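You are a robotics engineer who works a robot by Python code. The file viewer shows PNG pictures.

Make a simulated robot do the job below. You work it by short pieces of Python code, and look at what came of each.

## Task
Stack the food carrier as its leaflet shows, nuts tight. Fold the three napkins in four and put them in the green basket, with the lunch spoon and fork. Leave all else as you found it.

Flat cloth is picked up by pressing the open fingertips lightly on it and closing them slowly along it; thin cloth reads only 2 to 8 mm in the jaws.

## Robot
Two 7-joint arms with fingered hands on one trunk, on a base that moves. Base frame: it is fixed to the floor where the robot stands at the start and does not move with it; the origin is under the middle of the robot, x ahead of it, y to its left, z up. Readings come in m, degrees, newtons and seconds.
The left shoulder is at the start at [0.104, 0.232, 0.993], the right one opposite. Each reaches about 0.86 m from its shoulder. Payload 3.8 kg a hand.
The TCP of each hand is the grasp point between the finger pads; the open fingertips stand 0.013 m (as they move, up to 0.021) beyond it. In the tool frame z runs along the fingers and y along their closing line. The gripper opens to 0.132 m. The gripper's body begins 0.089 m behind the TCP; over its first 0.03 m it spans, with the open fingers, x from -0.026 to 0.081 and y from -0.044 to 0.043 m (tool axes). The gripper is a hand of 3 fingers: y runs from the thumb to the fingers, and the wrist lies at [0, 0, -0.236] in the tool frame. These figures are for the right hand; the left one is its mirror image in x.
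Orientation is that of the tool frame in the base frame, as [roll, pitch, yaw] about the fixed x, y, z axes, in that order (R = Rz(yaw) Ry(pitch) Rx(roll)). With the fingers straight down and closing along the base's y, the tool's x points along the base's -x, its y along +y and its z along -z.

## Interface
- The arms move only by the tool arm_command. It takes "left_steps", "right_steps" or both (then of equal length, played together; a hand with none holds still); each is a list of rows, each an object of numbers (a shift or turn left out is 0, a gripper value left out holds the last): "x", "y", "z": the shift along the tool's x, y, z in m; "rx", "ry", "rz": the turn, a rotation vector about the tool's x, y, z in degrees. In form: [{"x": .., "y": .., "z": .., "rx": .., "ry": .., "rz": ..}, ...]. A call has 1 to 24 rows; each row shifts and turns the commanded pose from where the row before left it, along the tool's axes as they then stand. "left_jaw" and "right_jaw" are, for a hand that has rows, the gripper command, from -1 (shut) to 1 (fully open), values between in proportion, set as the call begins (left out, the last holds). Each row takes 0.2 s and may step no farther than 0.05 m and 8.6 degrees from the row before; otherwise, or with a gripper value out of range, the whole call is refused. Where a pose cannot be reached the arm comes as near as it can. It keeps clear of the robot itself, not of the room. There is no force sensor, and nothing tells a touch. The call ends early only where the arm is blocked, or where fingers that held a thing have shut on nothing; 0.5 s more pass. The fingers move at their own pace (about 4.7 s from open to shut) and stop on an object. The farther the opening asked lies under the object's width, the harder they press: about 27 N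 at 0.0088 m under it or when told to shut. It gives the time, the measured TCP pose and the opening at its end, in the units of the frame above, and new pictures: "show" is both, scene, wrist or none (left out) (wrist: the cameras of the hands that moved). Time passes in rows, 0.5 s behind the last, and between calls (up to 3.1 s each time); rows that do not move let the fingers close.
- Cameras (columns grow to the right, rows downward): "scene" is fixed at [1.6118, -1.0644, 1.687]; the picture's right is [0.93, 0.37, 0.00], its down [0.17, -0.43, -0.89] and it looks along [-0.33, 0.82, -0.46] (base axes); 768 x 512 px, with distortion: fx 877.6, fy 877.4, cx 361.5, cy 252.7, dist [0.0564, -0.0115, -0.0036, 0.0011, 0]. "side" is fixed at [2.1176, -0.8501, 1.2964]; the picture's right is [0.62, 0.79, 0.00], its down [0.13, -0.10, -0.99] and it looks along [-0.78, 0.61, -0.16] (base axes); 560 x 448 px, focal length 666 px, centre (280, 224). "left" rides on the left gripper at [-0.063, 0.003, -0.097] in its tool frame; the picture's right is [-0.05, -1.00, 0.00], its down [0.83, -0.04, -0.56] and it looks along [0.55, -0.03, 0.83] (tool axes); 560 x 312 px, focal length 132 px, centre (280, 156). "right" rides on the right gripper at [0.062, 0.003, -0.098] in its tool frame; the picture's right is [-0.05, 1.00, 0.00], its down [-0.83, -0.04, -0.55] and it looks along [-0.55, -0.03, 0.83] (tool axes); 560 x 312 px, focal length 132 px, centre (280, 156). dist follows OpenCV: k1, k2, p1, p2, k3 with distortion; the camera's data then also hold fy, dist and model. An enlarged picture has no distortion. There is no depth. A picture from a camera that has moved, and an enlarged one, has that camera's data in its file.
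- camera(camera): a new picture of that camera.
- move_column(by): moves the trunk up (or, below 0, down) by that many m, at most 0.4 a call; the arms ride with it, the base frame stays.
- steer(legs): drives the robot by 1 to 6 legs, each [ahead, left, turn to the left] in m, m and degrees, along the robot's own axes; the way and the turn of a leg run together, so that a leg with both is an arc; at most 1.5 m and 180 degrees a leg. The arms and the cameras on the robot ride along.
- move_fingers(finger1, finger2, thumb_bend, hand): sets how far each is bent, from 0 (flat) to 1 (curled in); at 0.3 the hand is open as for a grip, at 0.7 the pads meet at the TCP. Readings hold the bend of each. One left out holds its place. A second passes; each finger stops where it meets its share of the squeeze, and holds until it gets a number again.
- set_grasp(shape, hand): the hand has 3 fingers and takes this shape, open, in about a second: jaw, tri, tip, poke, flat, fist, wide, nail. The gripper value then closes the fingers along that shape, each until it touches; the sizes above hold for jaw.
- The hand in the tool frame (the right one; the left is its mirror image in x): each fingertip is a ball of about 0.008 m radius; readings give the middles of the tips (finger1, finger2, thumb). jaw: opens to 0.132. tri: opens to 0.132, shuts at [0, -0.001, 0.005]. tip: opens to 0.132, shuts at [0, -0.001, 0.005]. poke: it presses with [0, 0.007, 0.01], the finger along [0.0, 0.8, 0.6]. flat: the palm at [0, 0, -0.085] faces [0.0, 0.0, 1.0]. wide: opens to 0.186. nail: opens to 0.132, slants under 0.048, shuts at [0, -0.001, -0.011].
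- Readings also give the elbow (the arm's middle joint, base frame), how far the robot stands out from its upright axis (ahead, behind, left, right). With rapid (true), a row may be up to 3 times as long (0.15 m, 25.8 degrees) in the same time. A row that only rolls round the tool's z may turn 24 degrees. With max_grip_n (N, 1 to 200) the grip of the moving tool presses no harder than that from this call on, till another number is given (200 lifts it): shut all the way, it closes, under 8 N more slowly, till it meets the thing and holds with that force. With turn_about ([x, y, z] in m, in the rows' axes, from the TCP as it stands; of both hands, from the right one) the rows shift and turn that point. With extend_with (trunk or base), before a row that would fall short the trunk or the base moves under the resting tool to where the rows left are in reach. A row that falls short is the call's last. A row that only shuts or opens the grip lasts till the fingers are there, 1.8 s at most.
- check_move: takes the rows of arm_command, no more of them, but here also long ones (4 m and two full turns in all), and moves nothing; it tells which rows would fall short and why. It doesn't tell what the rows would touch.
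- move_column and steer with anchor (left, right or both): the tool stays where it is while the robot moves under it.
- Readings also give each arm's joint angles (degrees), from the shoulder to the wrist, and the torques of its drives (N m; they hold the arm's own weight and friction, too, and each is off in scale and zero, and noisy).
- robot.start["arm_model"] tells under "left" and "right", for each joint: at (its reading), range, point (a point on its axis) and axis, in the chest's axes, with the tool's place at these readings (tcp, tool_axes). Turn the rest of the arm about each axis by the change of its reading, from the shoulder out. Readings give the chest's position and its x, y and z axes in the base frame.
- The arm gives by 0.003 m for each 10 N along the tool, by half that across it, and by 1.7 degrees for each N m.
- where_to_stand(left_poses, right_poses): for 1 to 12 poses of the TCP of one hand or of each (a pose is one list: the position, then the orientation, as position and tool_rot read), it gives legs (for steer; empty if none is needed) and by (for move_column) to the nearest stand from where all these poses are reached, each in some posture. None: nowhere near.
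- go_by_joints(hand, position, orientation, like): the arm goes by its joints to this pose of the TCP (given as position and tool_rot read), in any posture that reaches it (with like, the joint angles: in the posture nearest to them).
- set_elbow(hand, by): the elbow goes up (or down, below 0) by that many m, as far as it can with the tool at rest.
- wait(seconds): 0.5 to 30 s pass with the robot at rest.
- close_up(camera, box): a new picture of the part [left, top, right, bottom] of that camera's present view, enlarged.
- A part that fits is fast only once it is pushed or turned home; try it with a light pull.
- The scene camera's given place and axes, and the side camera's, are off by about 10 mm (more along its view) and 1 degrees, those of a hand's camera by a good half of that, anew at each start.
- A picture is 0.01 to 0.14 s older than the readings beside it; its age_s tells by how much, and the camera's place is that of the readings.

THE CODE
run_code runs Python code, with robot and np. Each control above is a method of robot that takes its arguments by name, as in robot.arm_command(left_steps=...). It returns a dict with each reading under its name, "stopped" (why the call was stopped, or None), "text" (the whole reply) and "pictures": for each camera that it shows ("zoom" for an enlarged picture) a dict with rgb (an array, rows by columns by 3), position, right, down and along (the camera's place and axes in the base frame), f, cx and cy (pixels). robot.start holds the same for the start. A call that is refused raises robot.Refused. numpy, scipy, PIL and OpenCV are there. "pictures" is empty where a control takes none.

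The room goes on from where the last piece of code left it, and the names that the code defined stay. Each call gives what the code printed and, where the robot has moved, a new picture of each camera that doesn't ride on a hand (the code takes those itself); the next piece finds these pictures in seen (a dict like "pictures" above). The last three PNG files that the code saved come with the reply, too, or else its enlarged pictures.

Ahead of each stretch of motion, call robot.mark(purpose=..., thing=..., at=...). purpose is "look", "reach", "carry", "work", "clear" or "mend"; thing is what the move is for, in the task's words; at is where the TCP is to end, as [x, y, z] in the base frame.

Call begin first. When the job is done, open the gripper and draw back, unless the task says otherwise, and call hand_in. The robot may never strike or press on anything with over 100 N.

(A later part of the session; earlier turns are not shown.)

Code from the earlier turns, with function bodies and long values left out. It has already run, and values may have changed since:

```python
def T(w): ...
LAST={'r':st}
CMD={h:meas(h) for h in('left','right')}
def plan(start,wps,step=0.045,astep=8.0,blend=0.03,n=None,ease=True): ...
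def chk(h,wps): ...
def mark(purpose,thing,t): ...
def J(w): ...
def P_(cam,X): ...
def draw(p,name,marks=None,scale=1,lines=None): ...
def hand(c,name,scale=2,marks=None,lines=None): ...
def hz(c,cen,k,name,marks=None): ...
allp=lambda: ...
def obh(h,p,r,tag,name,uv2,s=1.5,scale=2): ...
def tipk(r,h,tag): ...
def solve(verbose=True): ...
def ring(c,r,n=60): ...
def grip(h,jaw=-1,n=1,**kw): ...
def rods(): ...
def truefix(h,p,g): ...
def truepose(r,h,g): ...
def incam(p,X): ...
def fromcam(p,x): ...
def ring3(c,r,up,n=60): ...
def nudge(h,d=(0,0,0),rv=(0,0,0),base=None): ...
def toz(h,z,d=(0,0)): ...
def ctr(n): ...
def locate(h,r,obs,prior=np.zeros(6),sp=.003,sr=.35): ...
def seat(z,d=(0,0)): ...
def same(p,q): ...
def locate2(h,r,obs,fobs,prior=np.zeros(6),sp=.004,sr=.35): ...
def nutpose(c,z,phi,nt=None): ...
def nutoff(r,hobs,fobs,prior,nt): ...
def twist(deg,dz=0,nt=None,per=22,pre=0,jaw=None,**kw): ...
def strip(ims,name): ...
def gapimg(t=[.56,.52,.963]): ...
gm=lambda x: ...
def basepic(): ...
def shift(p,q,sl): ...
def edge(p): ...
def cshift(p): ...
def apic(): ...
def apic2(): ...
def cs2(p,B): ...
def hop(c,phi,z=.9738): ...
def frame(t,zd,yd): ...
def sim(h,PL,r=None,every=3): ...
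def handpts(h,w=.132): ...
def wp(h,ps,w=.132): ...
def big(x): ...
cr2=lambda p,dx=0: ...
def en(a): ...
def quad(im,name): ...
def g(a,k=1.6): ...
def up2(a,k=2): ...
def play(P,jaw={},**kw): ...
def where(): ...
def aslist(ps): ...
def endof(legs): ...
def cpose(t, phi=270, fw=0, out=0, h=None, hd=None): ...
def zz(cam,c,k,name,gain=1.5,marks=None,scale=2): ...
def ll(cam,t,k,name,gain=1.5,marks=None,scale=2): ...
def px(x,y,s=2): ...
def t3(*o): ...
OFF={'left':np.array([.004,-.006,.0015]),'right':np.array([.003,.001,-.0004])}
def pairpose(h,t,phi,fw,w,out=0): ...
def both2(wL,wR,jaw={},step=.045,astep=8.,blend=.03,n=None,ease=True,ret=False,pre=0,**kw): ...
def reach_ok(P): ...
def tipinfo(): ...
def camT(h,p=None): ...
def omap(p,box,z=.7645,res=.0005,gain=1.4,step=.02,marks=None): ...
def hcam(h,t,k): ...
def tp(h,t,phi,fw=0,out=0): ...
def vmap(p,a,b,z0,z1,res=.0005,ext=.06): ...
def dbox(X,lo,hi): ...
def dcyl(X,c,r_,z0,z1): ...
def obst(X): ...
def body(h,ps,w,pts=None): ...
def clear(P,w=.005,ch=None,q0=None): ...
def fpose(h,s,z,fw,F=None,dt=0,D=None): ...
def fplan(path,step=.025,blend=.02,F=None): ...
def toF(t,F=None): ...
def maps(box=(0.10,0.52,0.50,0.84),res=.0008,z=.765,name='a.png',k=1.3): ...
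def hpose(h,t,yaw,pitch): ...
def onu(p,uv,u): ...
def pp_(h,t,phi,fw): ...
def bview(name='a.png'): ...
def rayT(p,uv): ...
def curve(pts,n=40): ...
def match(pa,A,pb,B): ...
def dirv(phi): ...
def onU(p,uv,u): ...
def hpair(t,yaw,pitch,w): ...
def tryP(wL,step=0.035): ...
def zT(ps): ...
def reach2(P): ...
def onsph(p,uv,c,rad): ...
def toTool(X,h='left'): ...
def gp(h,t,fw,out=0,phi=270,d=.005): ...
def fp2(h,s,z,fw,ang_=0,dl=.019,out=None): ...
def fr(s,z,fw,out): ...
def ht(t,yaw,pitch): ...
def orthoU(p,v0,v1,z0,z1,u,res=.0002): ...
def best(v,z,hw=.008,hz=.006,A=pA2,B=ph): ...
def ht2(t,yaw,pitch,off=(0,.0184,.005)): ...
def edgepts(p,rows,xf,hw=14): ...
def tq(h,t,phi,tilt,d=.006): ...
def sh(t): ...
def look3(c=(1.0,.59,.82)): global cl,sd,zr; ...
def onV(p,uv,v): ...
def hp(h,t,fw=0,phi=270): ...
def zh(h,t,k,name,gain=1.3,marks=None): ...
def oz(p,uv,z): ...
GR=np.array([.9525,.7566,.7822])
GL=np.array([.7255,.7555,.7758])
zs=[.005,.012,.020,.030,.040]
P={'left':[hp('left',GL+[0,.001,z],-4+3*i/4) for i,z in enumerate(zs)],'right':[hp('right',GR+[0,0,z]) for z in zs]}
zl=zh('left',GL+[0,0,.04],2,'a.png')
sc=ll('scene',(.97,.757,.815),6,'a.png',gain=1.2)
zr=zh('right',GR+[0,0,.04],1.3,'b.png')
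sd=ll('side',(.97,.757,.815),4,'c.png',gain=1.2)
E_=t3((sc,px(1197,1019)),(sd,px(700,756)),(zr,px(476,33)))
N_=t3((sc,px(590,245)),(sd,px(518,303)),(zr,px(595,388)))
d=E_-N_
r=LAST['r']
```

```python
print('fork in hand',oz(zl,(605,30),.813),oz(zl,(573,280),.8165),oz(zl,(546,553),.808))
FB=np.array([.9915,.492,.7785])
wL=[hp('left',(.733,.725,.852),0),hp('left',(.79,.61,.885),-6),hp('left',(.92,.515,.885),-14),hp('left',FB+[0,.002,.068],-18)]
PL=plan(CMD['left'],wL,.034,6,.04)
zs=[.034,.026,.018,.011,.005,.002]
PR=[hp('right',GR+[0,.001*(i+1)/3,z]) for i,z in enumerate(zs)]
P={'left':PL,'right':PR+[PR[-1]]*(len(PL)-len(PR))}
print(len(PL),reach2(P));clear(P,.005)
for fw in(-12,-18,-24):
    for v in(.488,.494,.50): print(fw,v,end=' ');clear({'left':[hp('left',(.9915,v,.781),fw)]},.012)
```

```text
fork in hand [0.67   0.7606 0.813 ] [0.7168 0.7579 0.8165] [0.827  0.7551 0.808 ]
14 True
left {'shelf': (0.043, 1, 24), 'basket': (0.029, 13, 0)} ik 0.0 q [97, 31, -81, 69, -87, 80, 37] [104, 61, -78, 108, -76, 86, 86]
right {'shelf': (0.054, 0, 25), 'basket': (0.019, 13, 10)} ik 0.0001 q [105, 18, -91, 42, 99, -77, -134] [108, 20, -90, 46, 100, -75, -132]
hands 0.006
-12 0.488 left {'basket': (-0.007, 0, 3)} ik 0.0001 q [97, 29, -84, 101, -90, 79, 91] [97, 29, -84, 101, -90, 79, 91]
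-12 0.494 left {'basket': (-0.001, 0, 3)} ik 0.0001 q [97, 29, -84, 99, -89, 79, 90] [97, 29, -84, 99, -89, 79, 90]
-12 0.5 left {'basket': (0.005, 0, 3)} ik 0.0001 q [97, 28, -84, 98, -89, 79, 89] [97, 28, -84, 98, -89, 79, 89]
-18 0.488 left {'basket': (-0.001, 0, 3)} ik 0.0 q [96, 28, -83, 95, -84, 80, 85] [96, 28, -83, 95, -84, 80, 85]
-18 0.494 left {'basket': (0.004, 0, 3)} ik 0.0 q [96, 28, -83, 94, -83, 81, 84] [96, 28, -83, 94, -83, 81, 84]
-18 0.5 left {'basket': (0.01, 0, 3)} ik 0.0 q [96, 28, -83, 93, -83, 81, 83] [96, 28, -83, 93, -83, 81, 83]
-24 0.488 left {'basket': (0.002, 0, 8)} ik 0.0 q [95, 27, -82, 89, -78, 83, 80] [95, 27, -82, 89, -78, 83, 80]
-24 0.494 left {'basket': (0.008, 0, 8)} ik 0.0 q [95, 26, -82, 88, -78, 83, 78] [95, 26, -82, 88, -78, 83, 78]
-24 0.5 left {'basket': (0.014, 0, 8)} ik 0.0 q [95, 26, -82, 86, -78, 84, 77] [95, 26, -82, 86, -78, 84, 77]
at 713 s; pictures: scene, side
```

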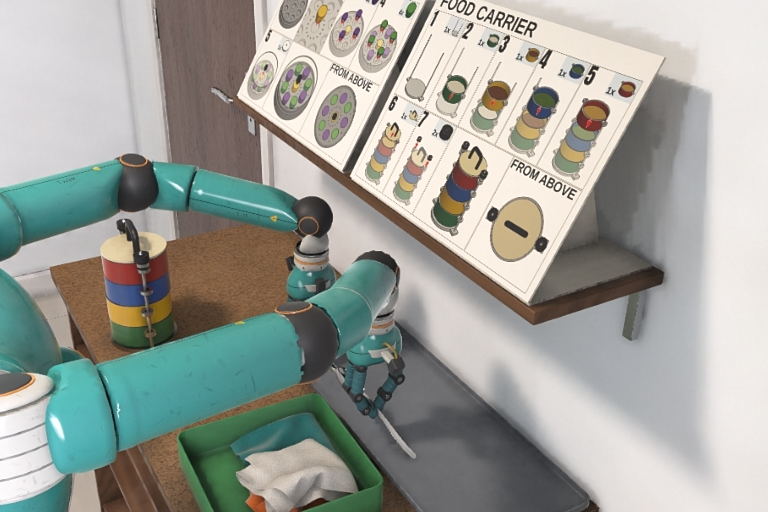

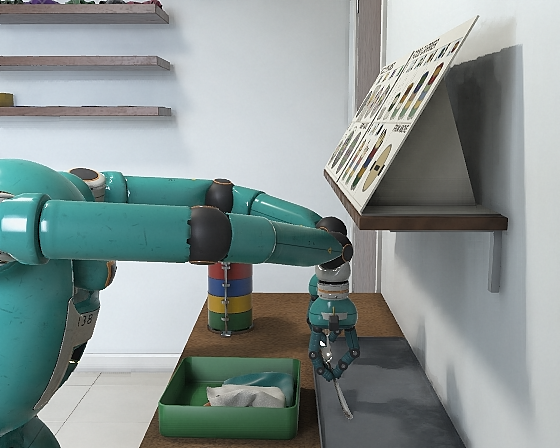

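```python
mark('mend','spoon',GR+[0,0,.005])
zs=[.034,.026,.018,.011,.006,.003]
P={'right':[hp('right',GR+[.0005*(i+1),.0004*(i+1),z]) for i,z in enumerate(zs)]}
print(reach2(P))
r=play(P,max_grip_n=4);tipinfo()
sc=ll('scene',(.97,.757,.79),6,'a.png',gain=1.2)
zr=zh('right',GR,1.5,'b.png')
sd=ll('side',(.95,.757,.79),4,'c.png',gain=1.2)
```

```text
True
t 714.3 stopped None
  right T [0.9523 0.7576 0.7899] phi 269.9 z [-0. -0. -1.] w 0.0 err [-0.0002 -0.0004 -0.0007] 0.1 q [ 106.   18.  -92.   43.  100.  -74. -134.] elb [1.139 0.537 1.103]
left [[0.7135, 0.7482, 0.8151], [0.7372, 0.7467, 0.8168], [0.7262, 0.7673, 0.8169]] [19.13, 5.61, 6.36, -0.54, 0.07, 0.19, 0.07] [0.69, 0.69, 0.69]
right [[0.9674, 0.754, 0.7864], [0.9424, 0.7527, 0.7851], [0.9549, 0.7652, 0.7866]] [23.1, 3.92, 4.16, -1.75, 0.0, 0.01, -0.04] [0.71, 0.71, 0.72]
at 714 s; pictures: scene, side, a.png, b.png, c.png
```

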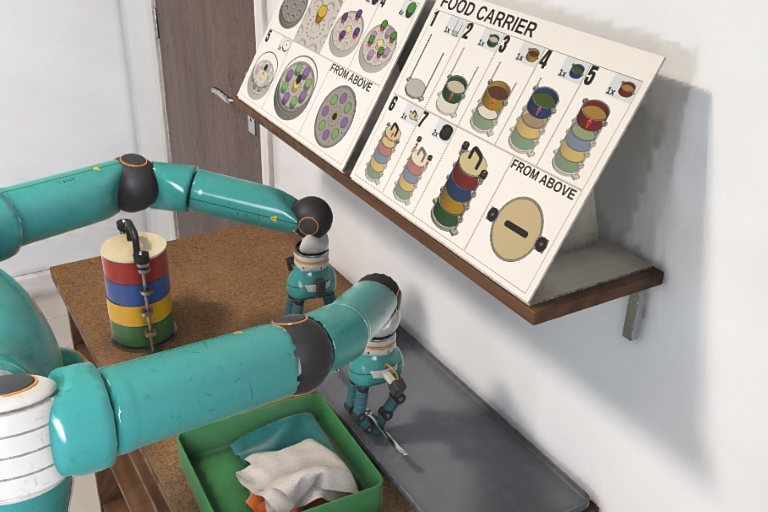

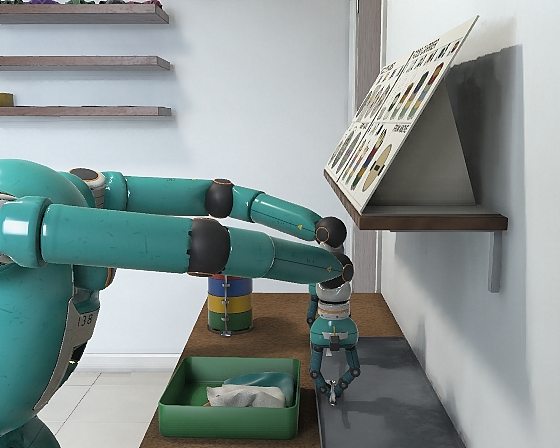

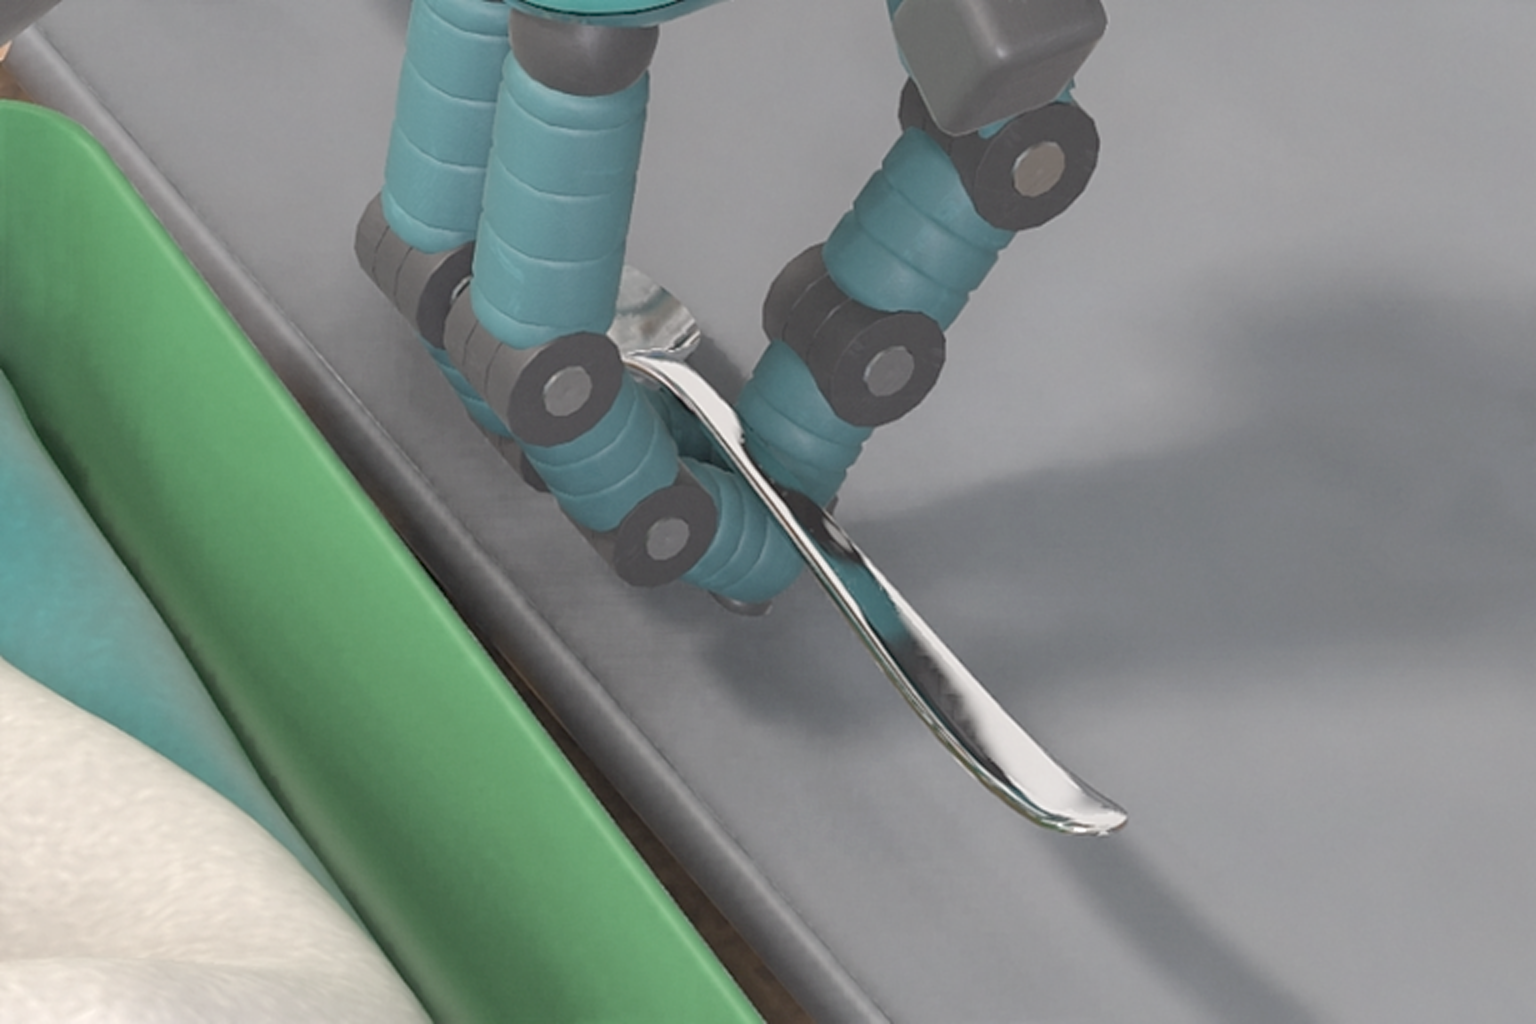

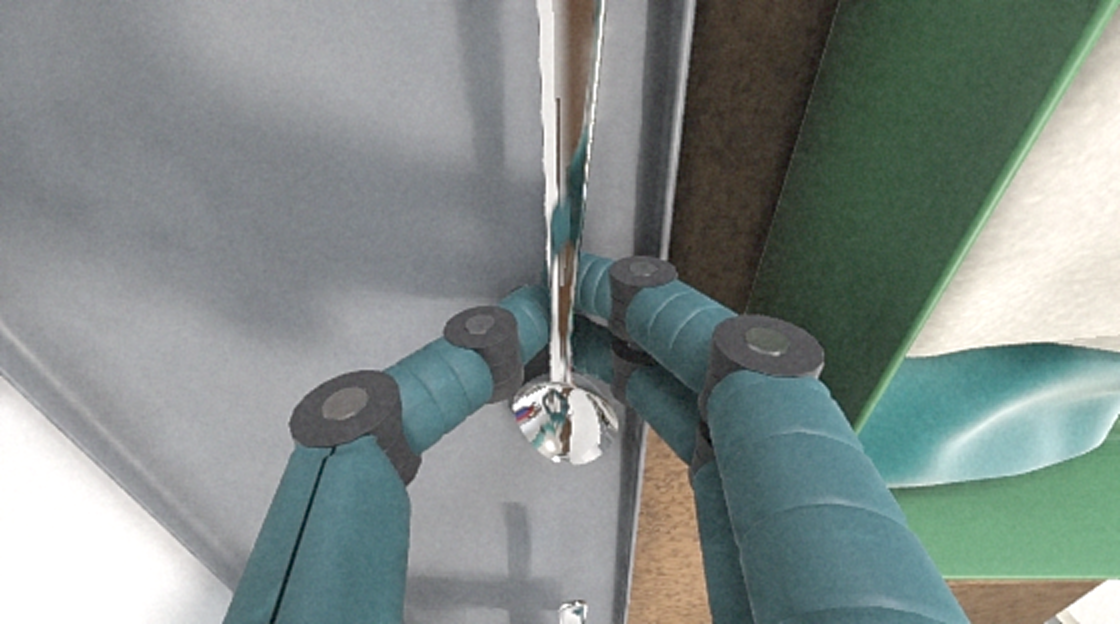

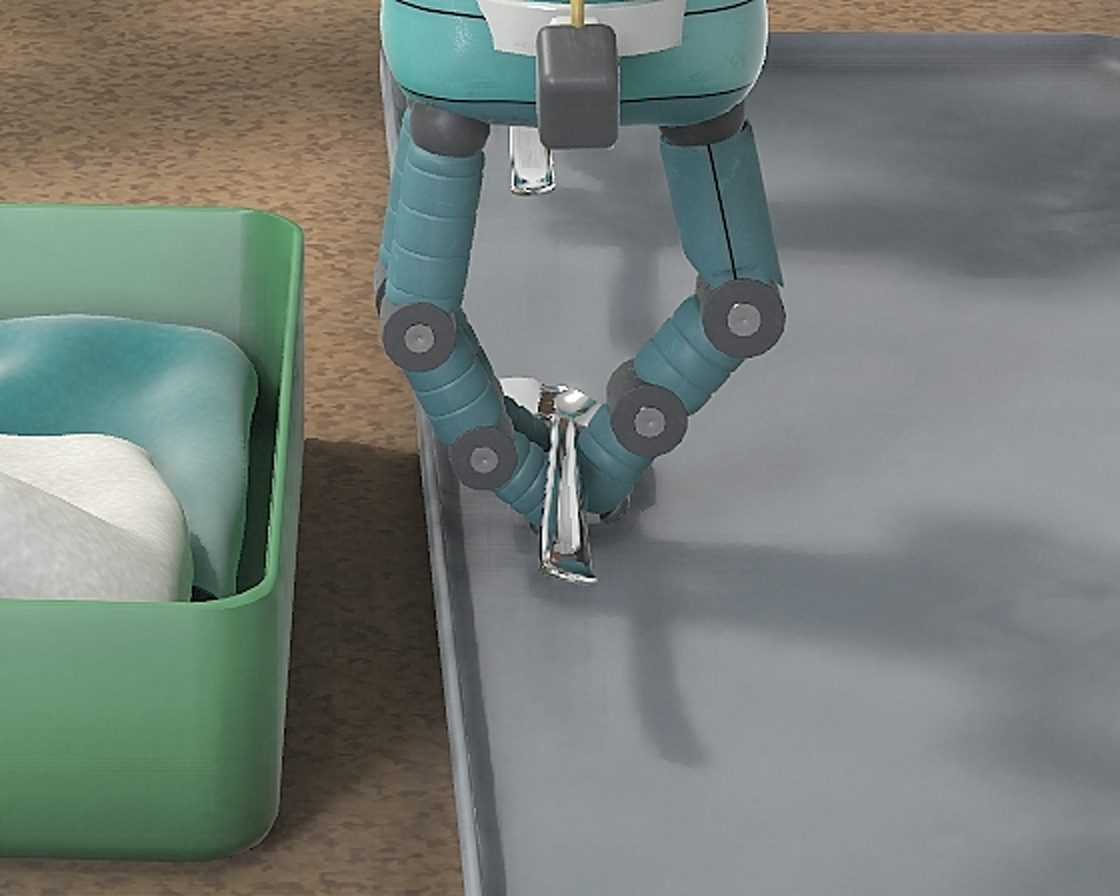

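```python
print('end',end=' ');t3((sc,px(1112,828)),(sd,px(568,578)))
print('neck',end=' ');t3((sc,px(650,360)),(sd,px(563,419)),(zr,px(561,382)))
print('tip',end=' ');t3((sd,px(553,386)),(zr,px(571,463)))
def hq(h,t,fw=0,out=0,phi=270): return gp(h,t,fw,out,phi)
GR2=np.array([.9555,.7585,.7815])
P={'right':[hq('right',GR2+[0,0,.001],0,-2),hq('right',GR2,-1,-4),hq('right',GR2,-2,-6),hq('right',GR2,-2,-6)]}
print(reach2(P));clear(P,.016)
X=T(P['right'][-1][0]+np.array(handpts('right',.006))@P['right'][-1][1].T)+OFF['right'];print(X[[0,4,8]].round(4))
```

```text
end [1.0638 0.7517 0.8082] [0.0006, 0.0006]
neck [0.9337 0.7583 0.7912] [0.0013, 0.0004, 0.0017]
tip [0.8653 0.7578 0.7725] [0.0028, 0.0028]
True
right {'basket': (0.016, 0, 4)} ik 0.0 q [103, 20, -91, 44, 101, -72, -137] [105, 21, -89, 45, 103, -72, -134]
[[0.9674 0.7475 0.7806]
 [0.9436 0.7476 0.7831]
 [0.9556 0.7695 0.7821]]
at 714 s; pictures: scene, side
```

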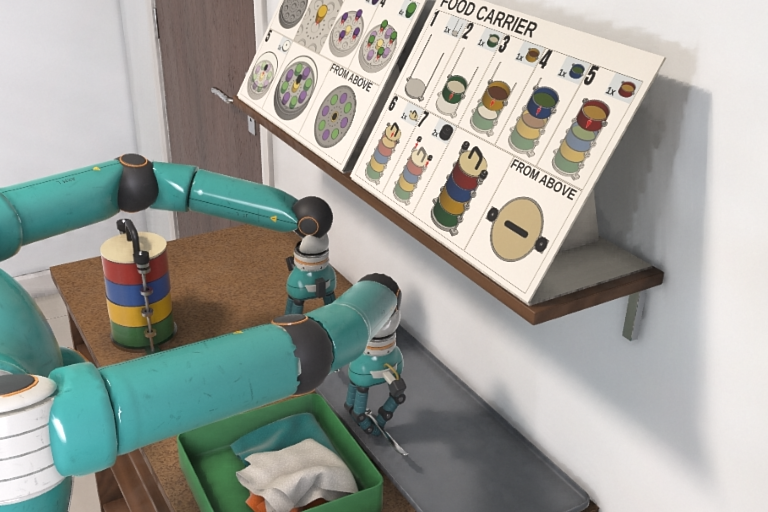

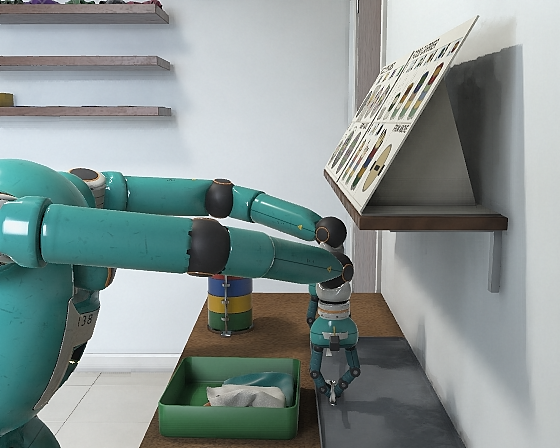

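```python
r=play(P,{'right':J(.016)});tipinfo()
sc=ll('scene',(.97,.757,.785),6,'a.png',gain=1.2)
zr=zh('right',GR2,2.2,'b.png')
sd=ll('side',(.97,.757,.785),5,'c.png',gain=1.2)
```

```text
t 715.6 stopped None
  right T [0.9526 0.757  0.7858] phi 270.0 z [-0.105 -0.033 -0.994] w 0.0162 err [-0.0004 -0.0007 -0.0011] 0.1 q [ 103.   21.  -89.   44.  103.  -72. -137.] elb [1.158 0.539 1.095]
left [[0.7134, 0.7482, 0.815], [0.7371, 0.7467, 0.8167], [0.726, 0.7673, 0.8168]] [19.36, 5.59, 6.26, -0.41, 0.13, 0.19, 0.15] [0.69, 0.69, 0.69]
right [[0.9665, 0.7414, 0.7797], [0.9439, 0.7421, 0.7826], [0.9552, 0.7746, 0.7806]] [24.4, 4.47, 4.19, -1.54, 0.02, 0.06, -0.02] [0.65, 0.65, 0.65]
at 716 s; pictures: scene, side, a.png, b.png, c.png
```

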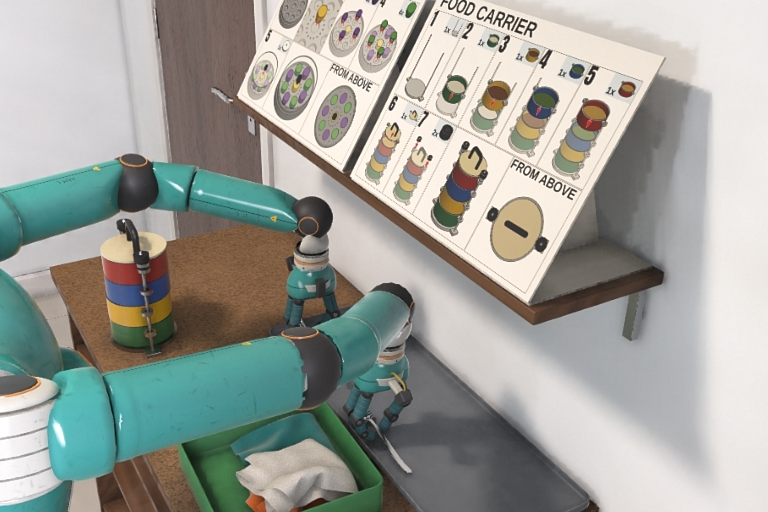

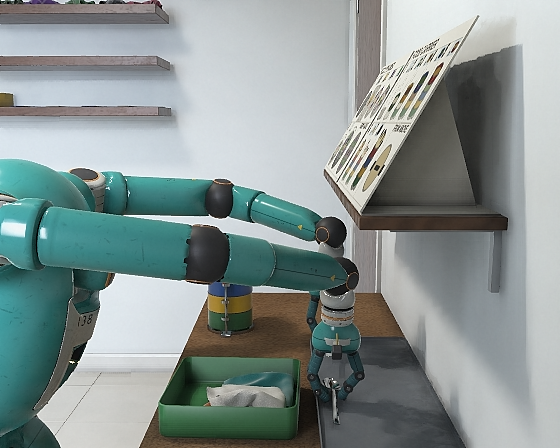

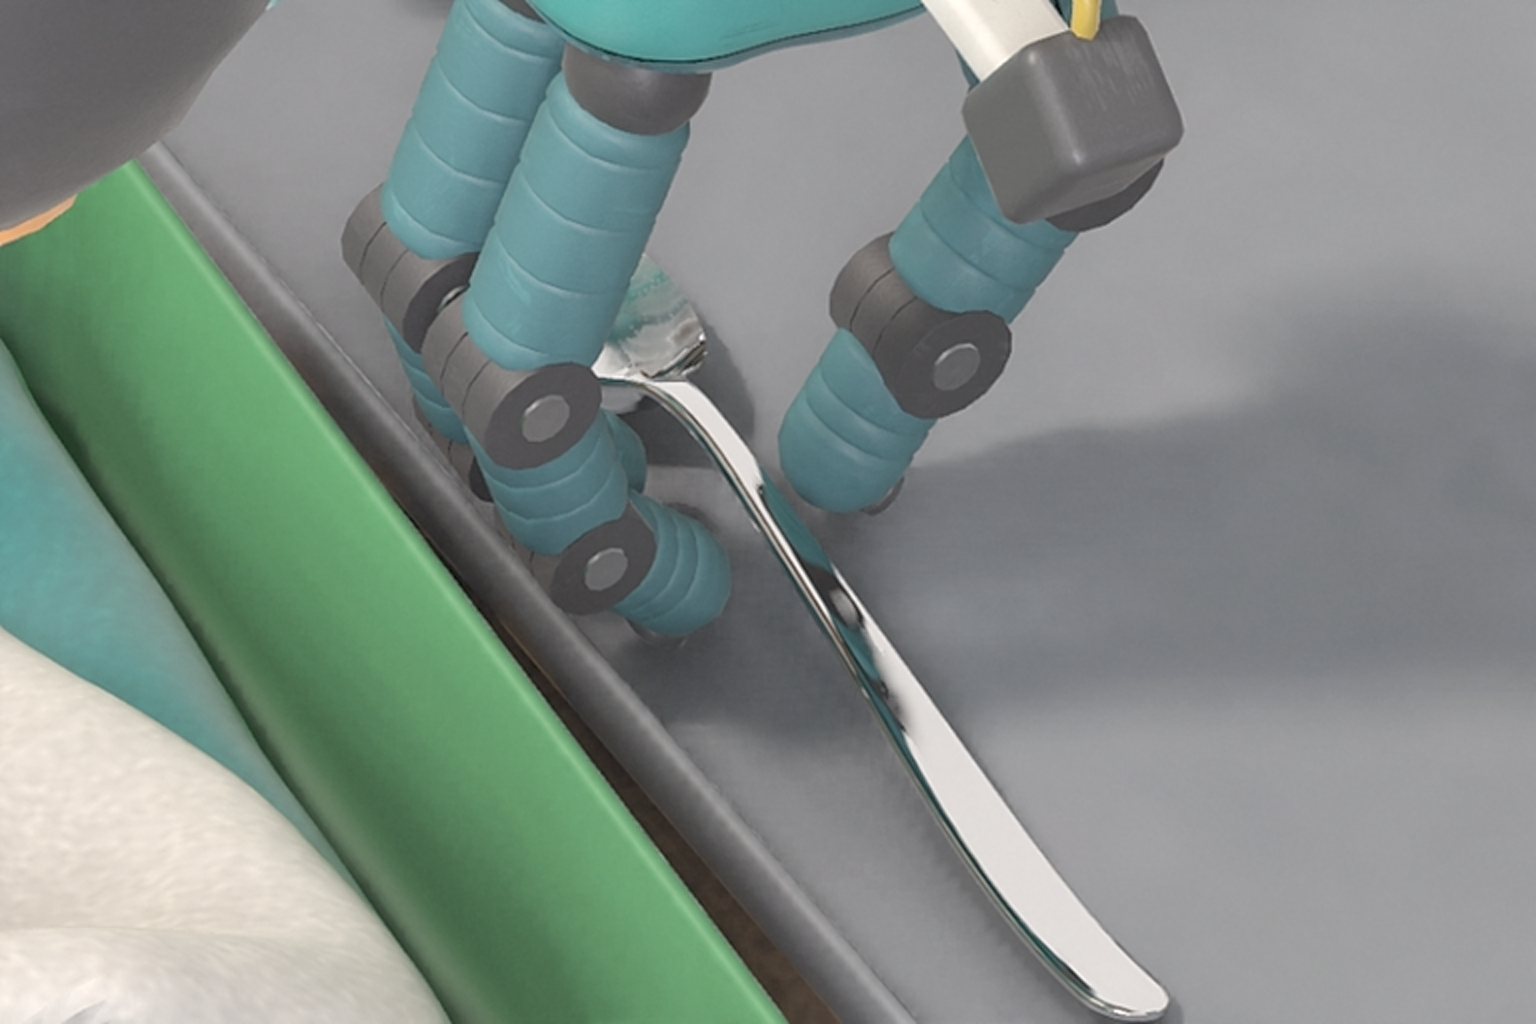

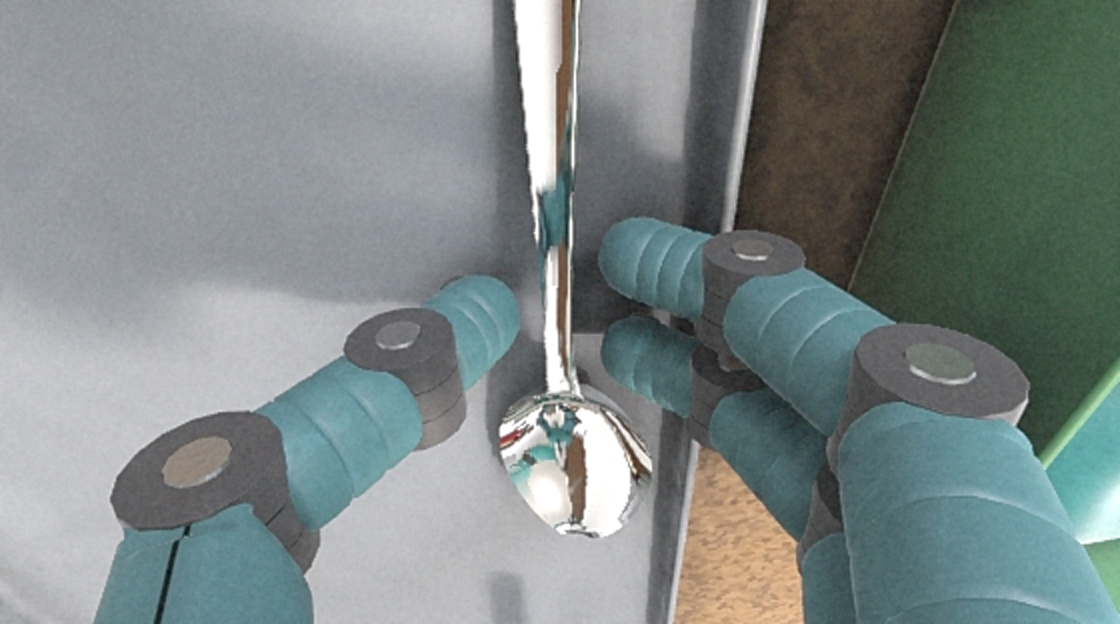

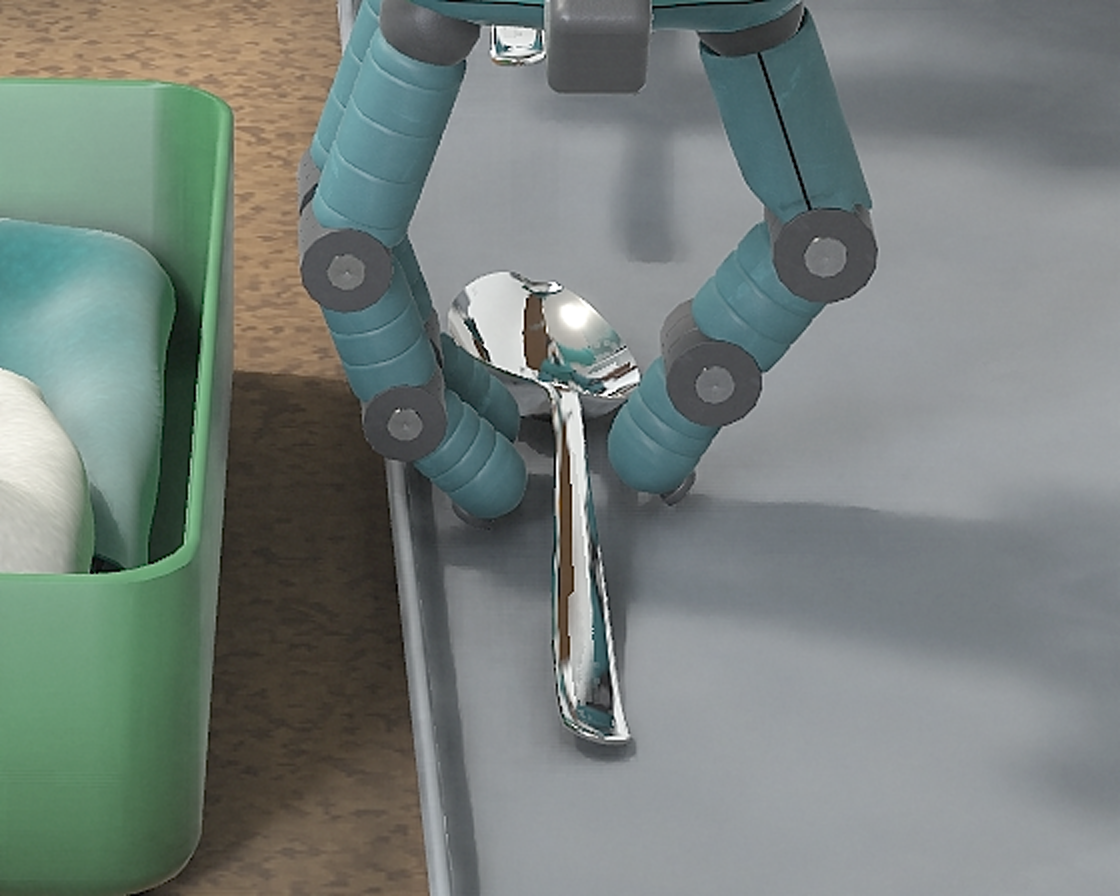

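```python
sc=ll('scene',(.97,.757,.785),6,'a.png',gain=1.2)
zr=zh('right',GR2,2.2,'b.png')
sd=ll('side',(.97,.757,.785),5,'c.png',gain=1.2)
```

```text
at 716 s; pictures: a.png, b.png, c.png
```

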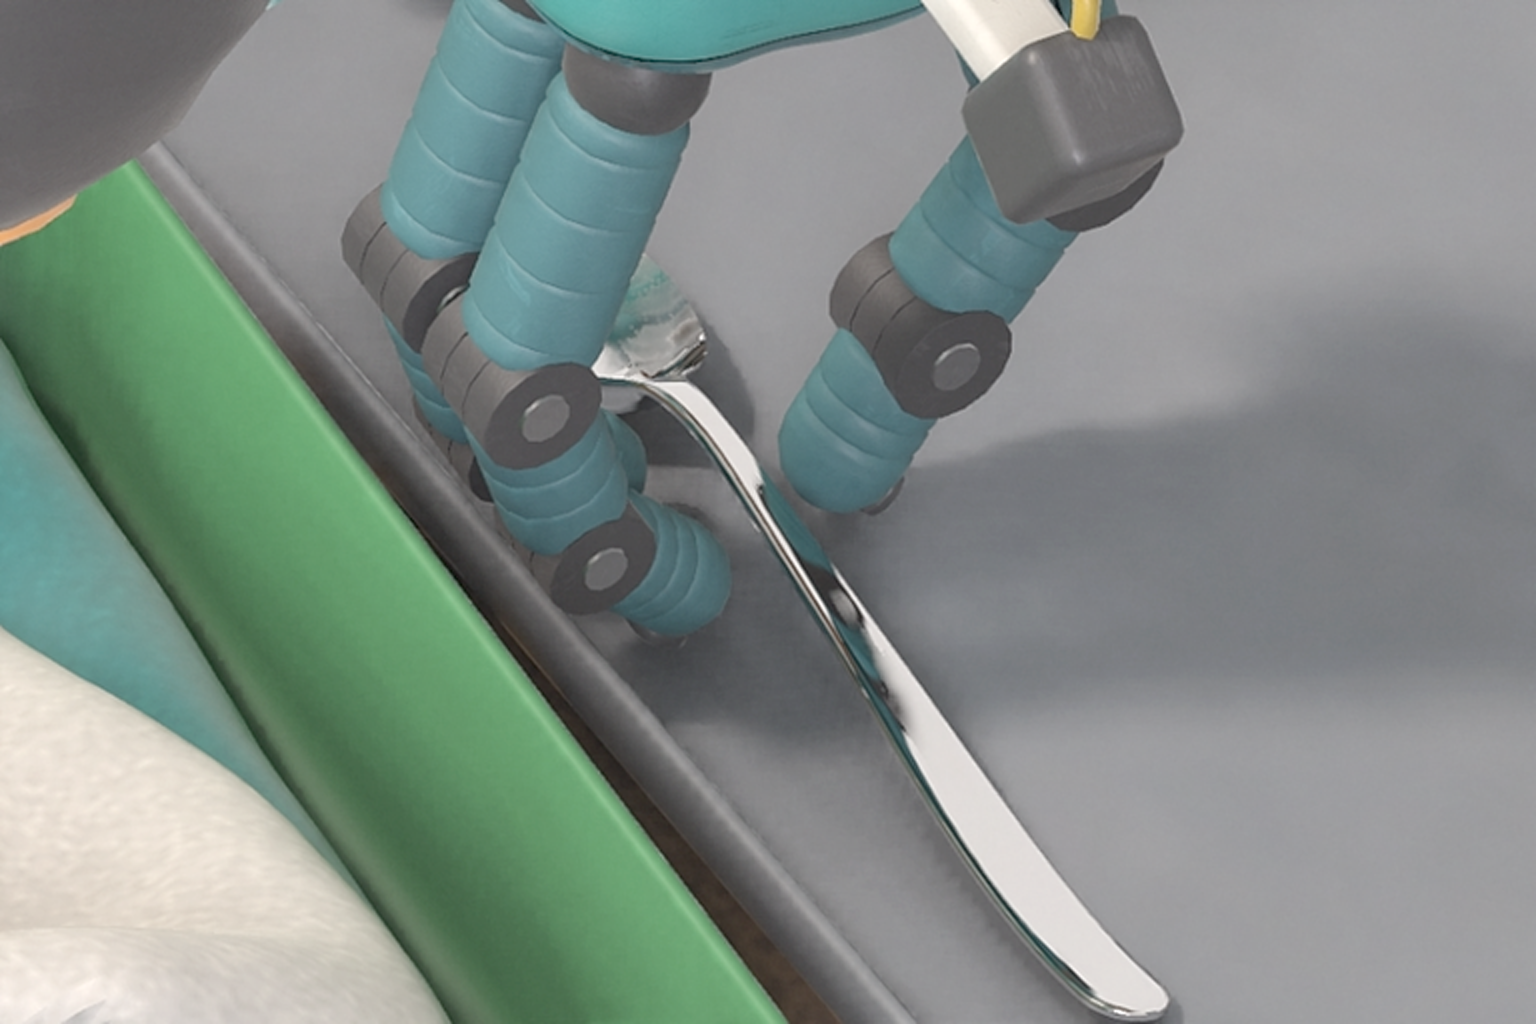

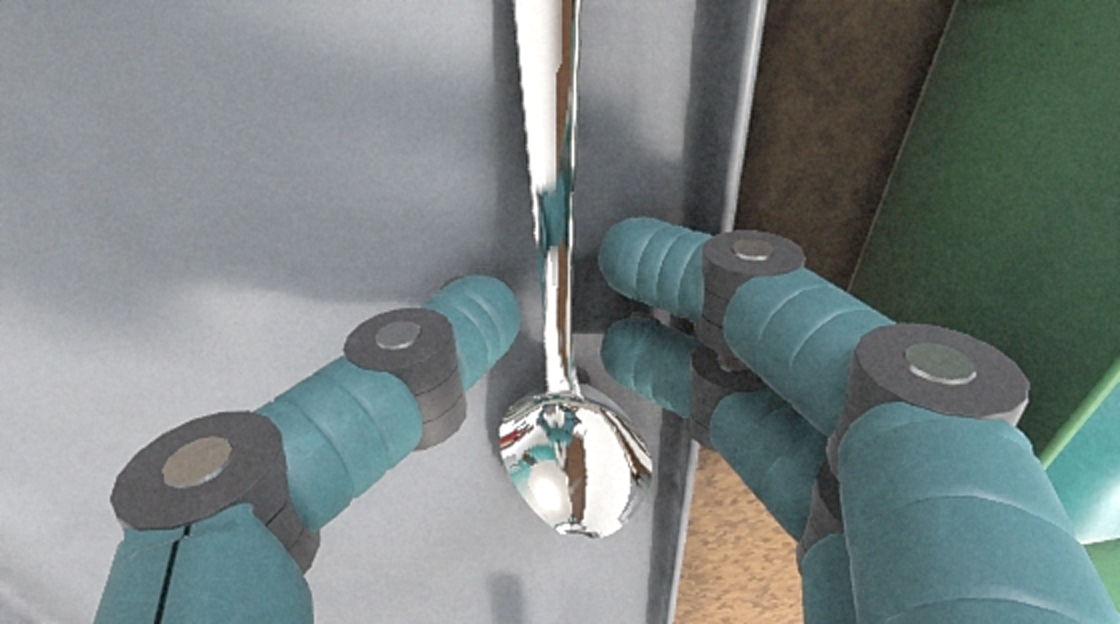

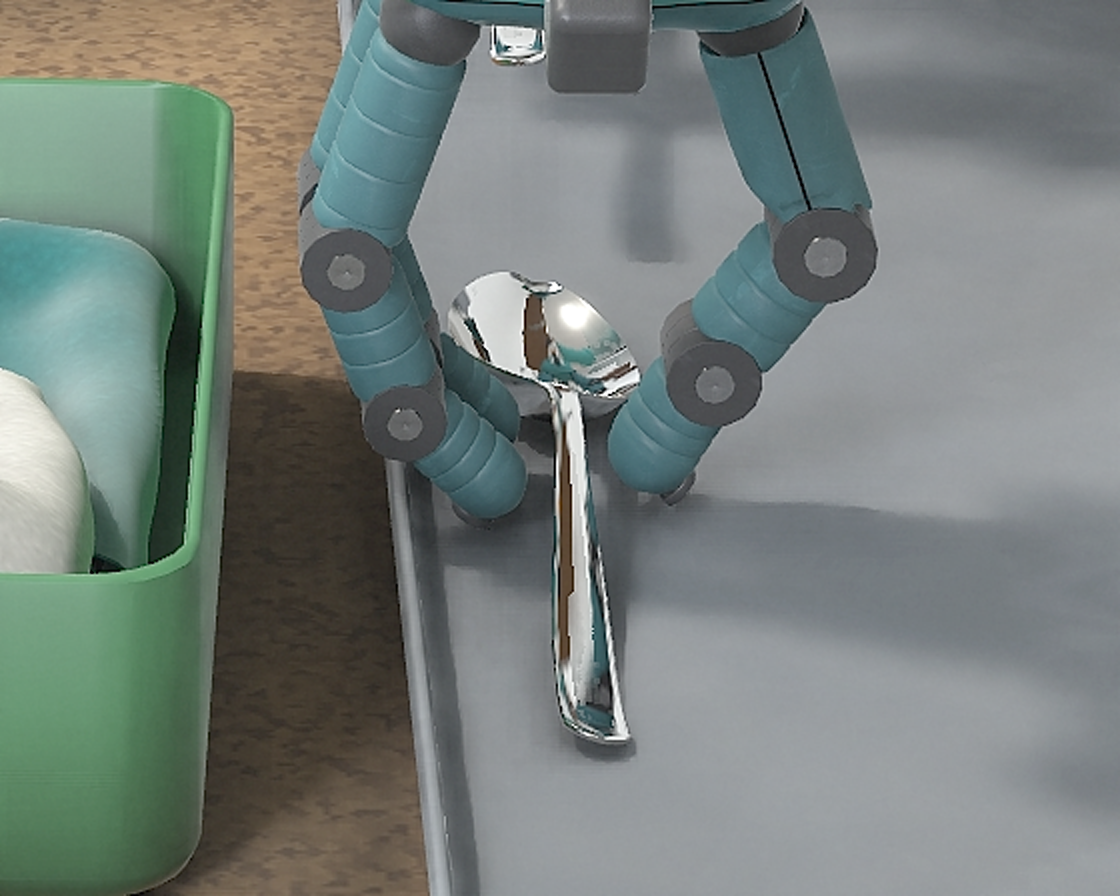

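```python
print('f1',end=' ');f1=t3((sc,px(675,580)),(sd,px(485,477)))
print('th',end=' ');th=t3((sc,px(835,457)),(sd,px(650,452)))
print('f1 3',end=' ');t3((sc,px(675,580)),(sd,px(485,477)),(zr,px(637,256)))
print('th 3',end=' ');t3((sc,px(835,457)),(sd,px(650,452)),(zr,px(481,314)))
print('neck',end=' ');N_=t3((sc,px(668,385)),(sd,px(567,392)))
print('end',end=' ');E_=t3((sc,px(1148,1015)),(sd,px(597,742)))
print('near edge');match(sc,[(688,425),(722,475),(755,528),(790,582)],sd,[(552,392),(555,420),(555,470),(553,540),(552,620),(556,700)])
print('far edge');match(sc,[(720,415),(755,460),(790,507),(830,562)],sd,[(578,392),(583,420),(590,470),(600,540),(612,620),(626,710)])
for uv in[(562,380),(559,330),(555,270),(552,200),(547,50)]: print(oz(zr,uv,.781))
```

```text
f1 [0.9701 0.7427 0.7792] [0.0, 0.0]
th [0.9573 0.775  0.7787] [0.0003, 0.0003]
f1 3 [0.9673 0.7431 0.7781] [0.0013, 0.0003, 0.0013]
th 3 [0.9549 0.7755 0.7778] [0.0012, 0.0001, 0.0011]
neck [0.9372 0.7603 0.7824] [0.0002, 0.0002]
end [1.065  0.7579 0.7714] [0.0004, 0.0004]
near edge
(688, 425) [([0.9482, 0.7571, 0.7843], 0.0001, [553, 406])]
(722, 475) [([0.9579, 0.7568, 0.7828], 0.0, [555, 433])]
(755, 528) [([0.968, 0.7562, 0.7813], 0.0001, [555, 462])]
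(790, 582) [([0.9787, 0.7554, 0.7802], 0.0001, [554, 491])]
far edge
(720, 415) [([0.9475, 0.7625, 0.7834], 0.0001, [581, 408])]
(755, 460) [([0.9568, 0.7626, 0.7823], 0.0001, [584, 433])]
(790, 507) [([0.9661, 0.7627, 0.781], 0.0001, [588, 460])]
(830, 562) [([0.9764, 0.7629, 0.7789], 0.0, [593, 492])]
[0.9354 0.7591 0.781 ]
[0.9504 0.7591 0.781 ]
[0.9658 0.7591 0.781 ]
[0.981  0.7588 0.781 ]
[1.0061 0.7581 0.781 ]
at 716 s; pictures: none, as the robot has not moved
```

```python
GR3=GR2+[-.001,.001,.0024]
P={'right':[hq('right',GR3,-6,-6)]}
print(reach2(P));clear(P,.016)
r=play(P);tipinfo()
sc=ll('scene',(.97,.757,.785),6,'a.png',gain=1.2)
sd=ll('side',(.97,.757,.785),5,'c.png',gain=1.2)
```

```text
True
right {'shelf': (0.079, 0, 25), 'basket': (0.024, 0, 4)} ik 0.0 q [103, 15, -87, 30, 106, -78, -145] [103, 15, -87, 30, 106, -78, -145]
t 716.7 stopped None
  right T [0.9522 0.759  0.7887] phi 270.1 z [-0.101 -0.104 -0.989] w 0.0162 err [ 0.0001 -0.     -0.0005] 0.2 q [ 103.   15.  -87.   30.  106.  -78. -145.] elb [1.126 0.533 1.087]
left [[0.7137, 0.7482, 0.8151], [0.7374, 0.7467, 0.8168], [0.7263, 0.7673, 0.8169]] [19.17, 5.82, 6.21, -0.4, 0.07, 0.17, 0.13] [0.69, 0.69, 0.69]
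right [[0.9661, 0.743, 0.7838], [0.9435, 0.7439, 0.7866], [0.9547, 0.7762, 0.7823]] [24.08, 3.96, 3.27, -1.98, 0.18, -0.02, -0.09] [0.65, 0.65, 0.65]
at 717 s; pictures: scene, side, a.png, c.png
```

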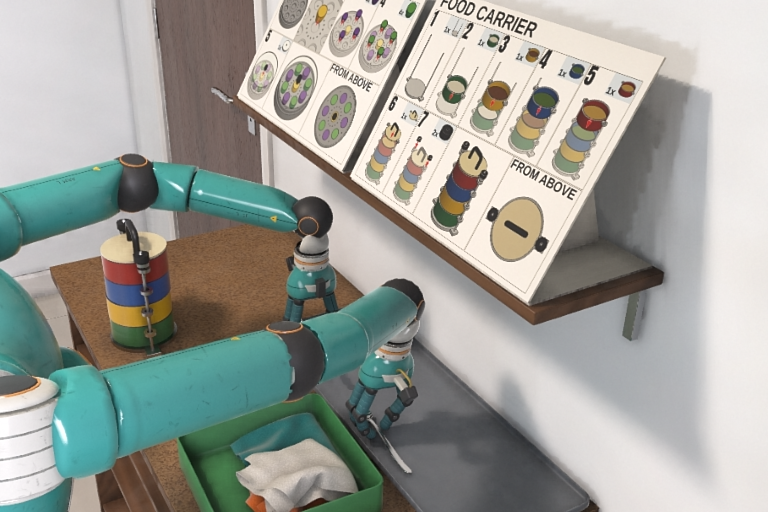

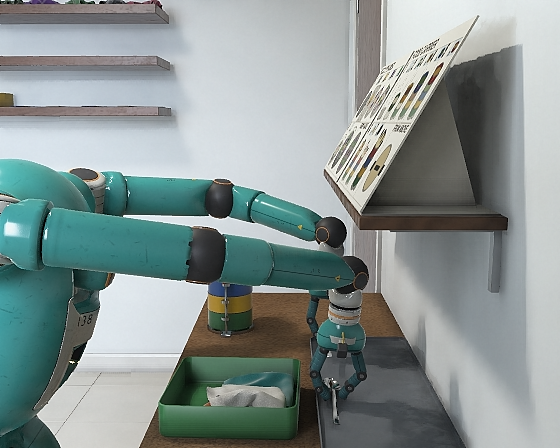

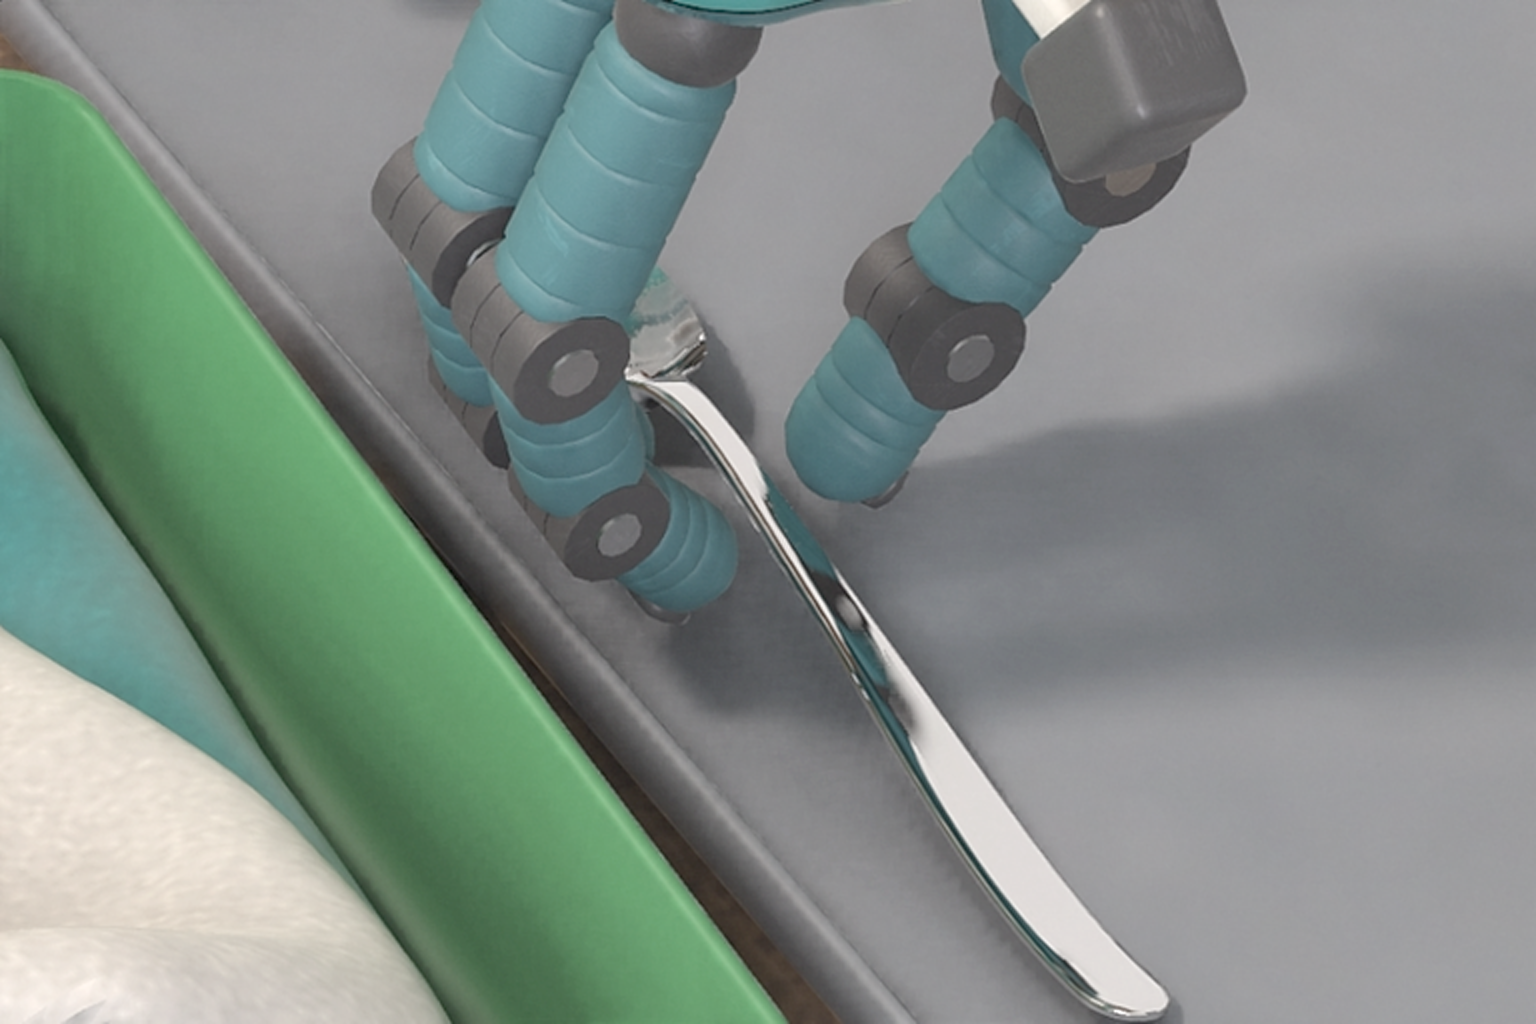

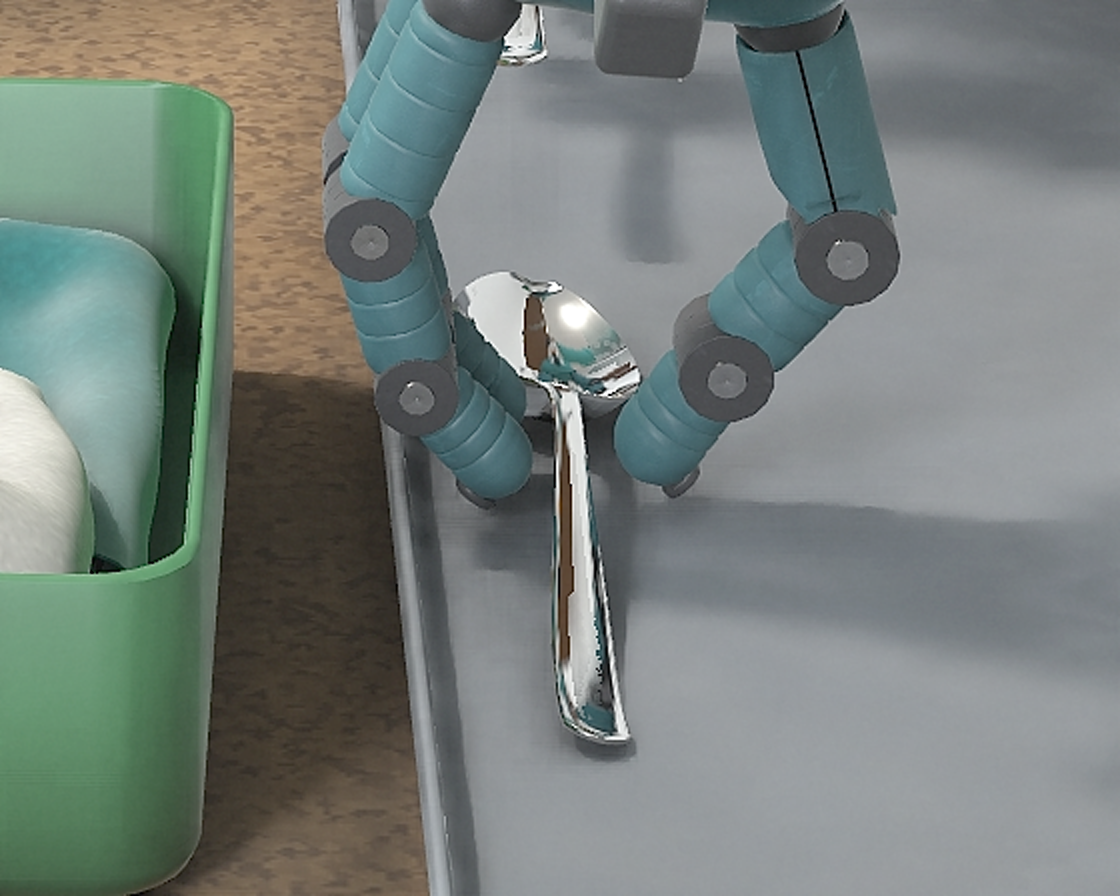

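```python
r=play({'right':[CMD['right']]*2},{'right':-1},max_grip_n=5);tipinfo()
zr=zh('right',GR2,2.2,'b.png')
sd=ll('side',(.97,.757,.785),5,'c.png',gain=1.2)
```

```text
t 718.0 stopped None
  right T [0.952  0.759  0.7886] phi 270.1 z [-0.101 -0.104 -0.989] w 0.0038 err [ 0.     -0.     -0.0006] 0.2 q [ 103.   15.  -87.   30.  106.  -78. -145.] elb [1.126 0.533 1.087]
left [[0.7136, 0.7481, 0.815], [0.7373, 0.7466, 0.8167], [0.7262, 0.7672, 0.8168]] [19.49, 5.39, 6.42, -0.32, 0.1, 0.19, 0.09] [0.69, 0.69, 0.69]
right [[0.9657, 0.7487, 0.7828], [0.9429, 0.7506, 0.7848], [0.9551, 0.7703, 0.7832]] [23.72, 3.99, 3.59, -0.97, 0.13, 0.1, -0.09] [0.69, 0.7, 0.68]
at 718 s; pictures: scene, side, b.png, c.png
```

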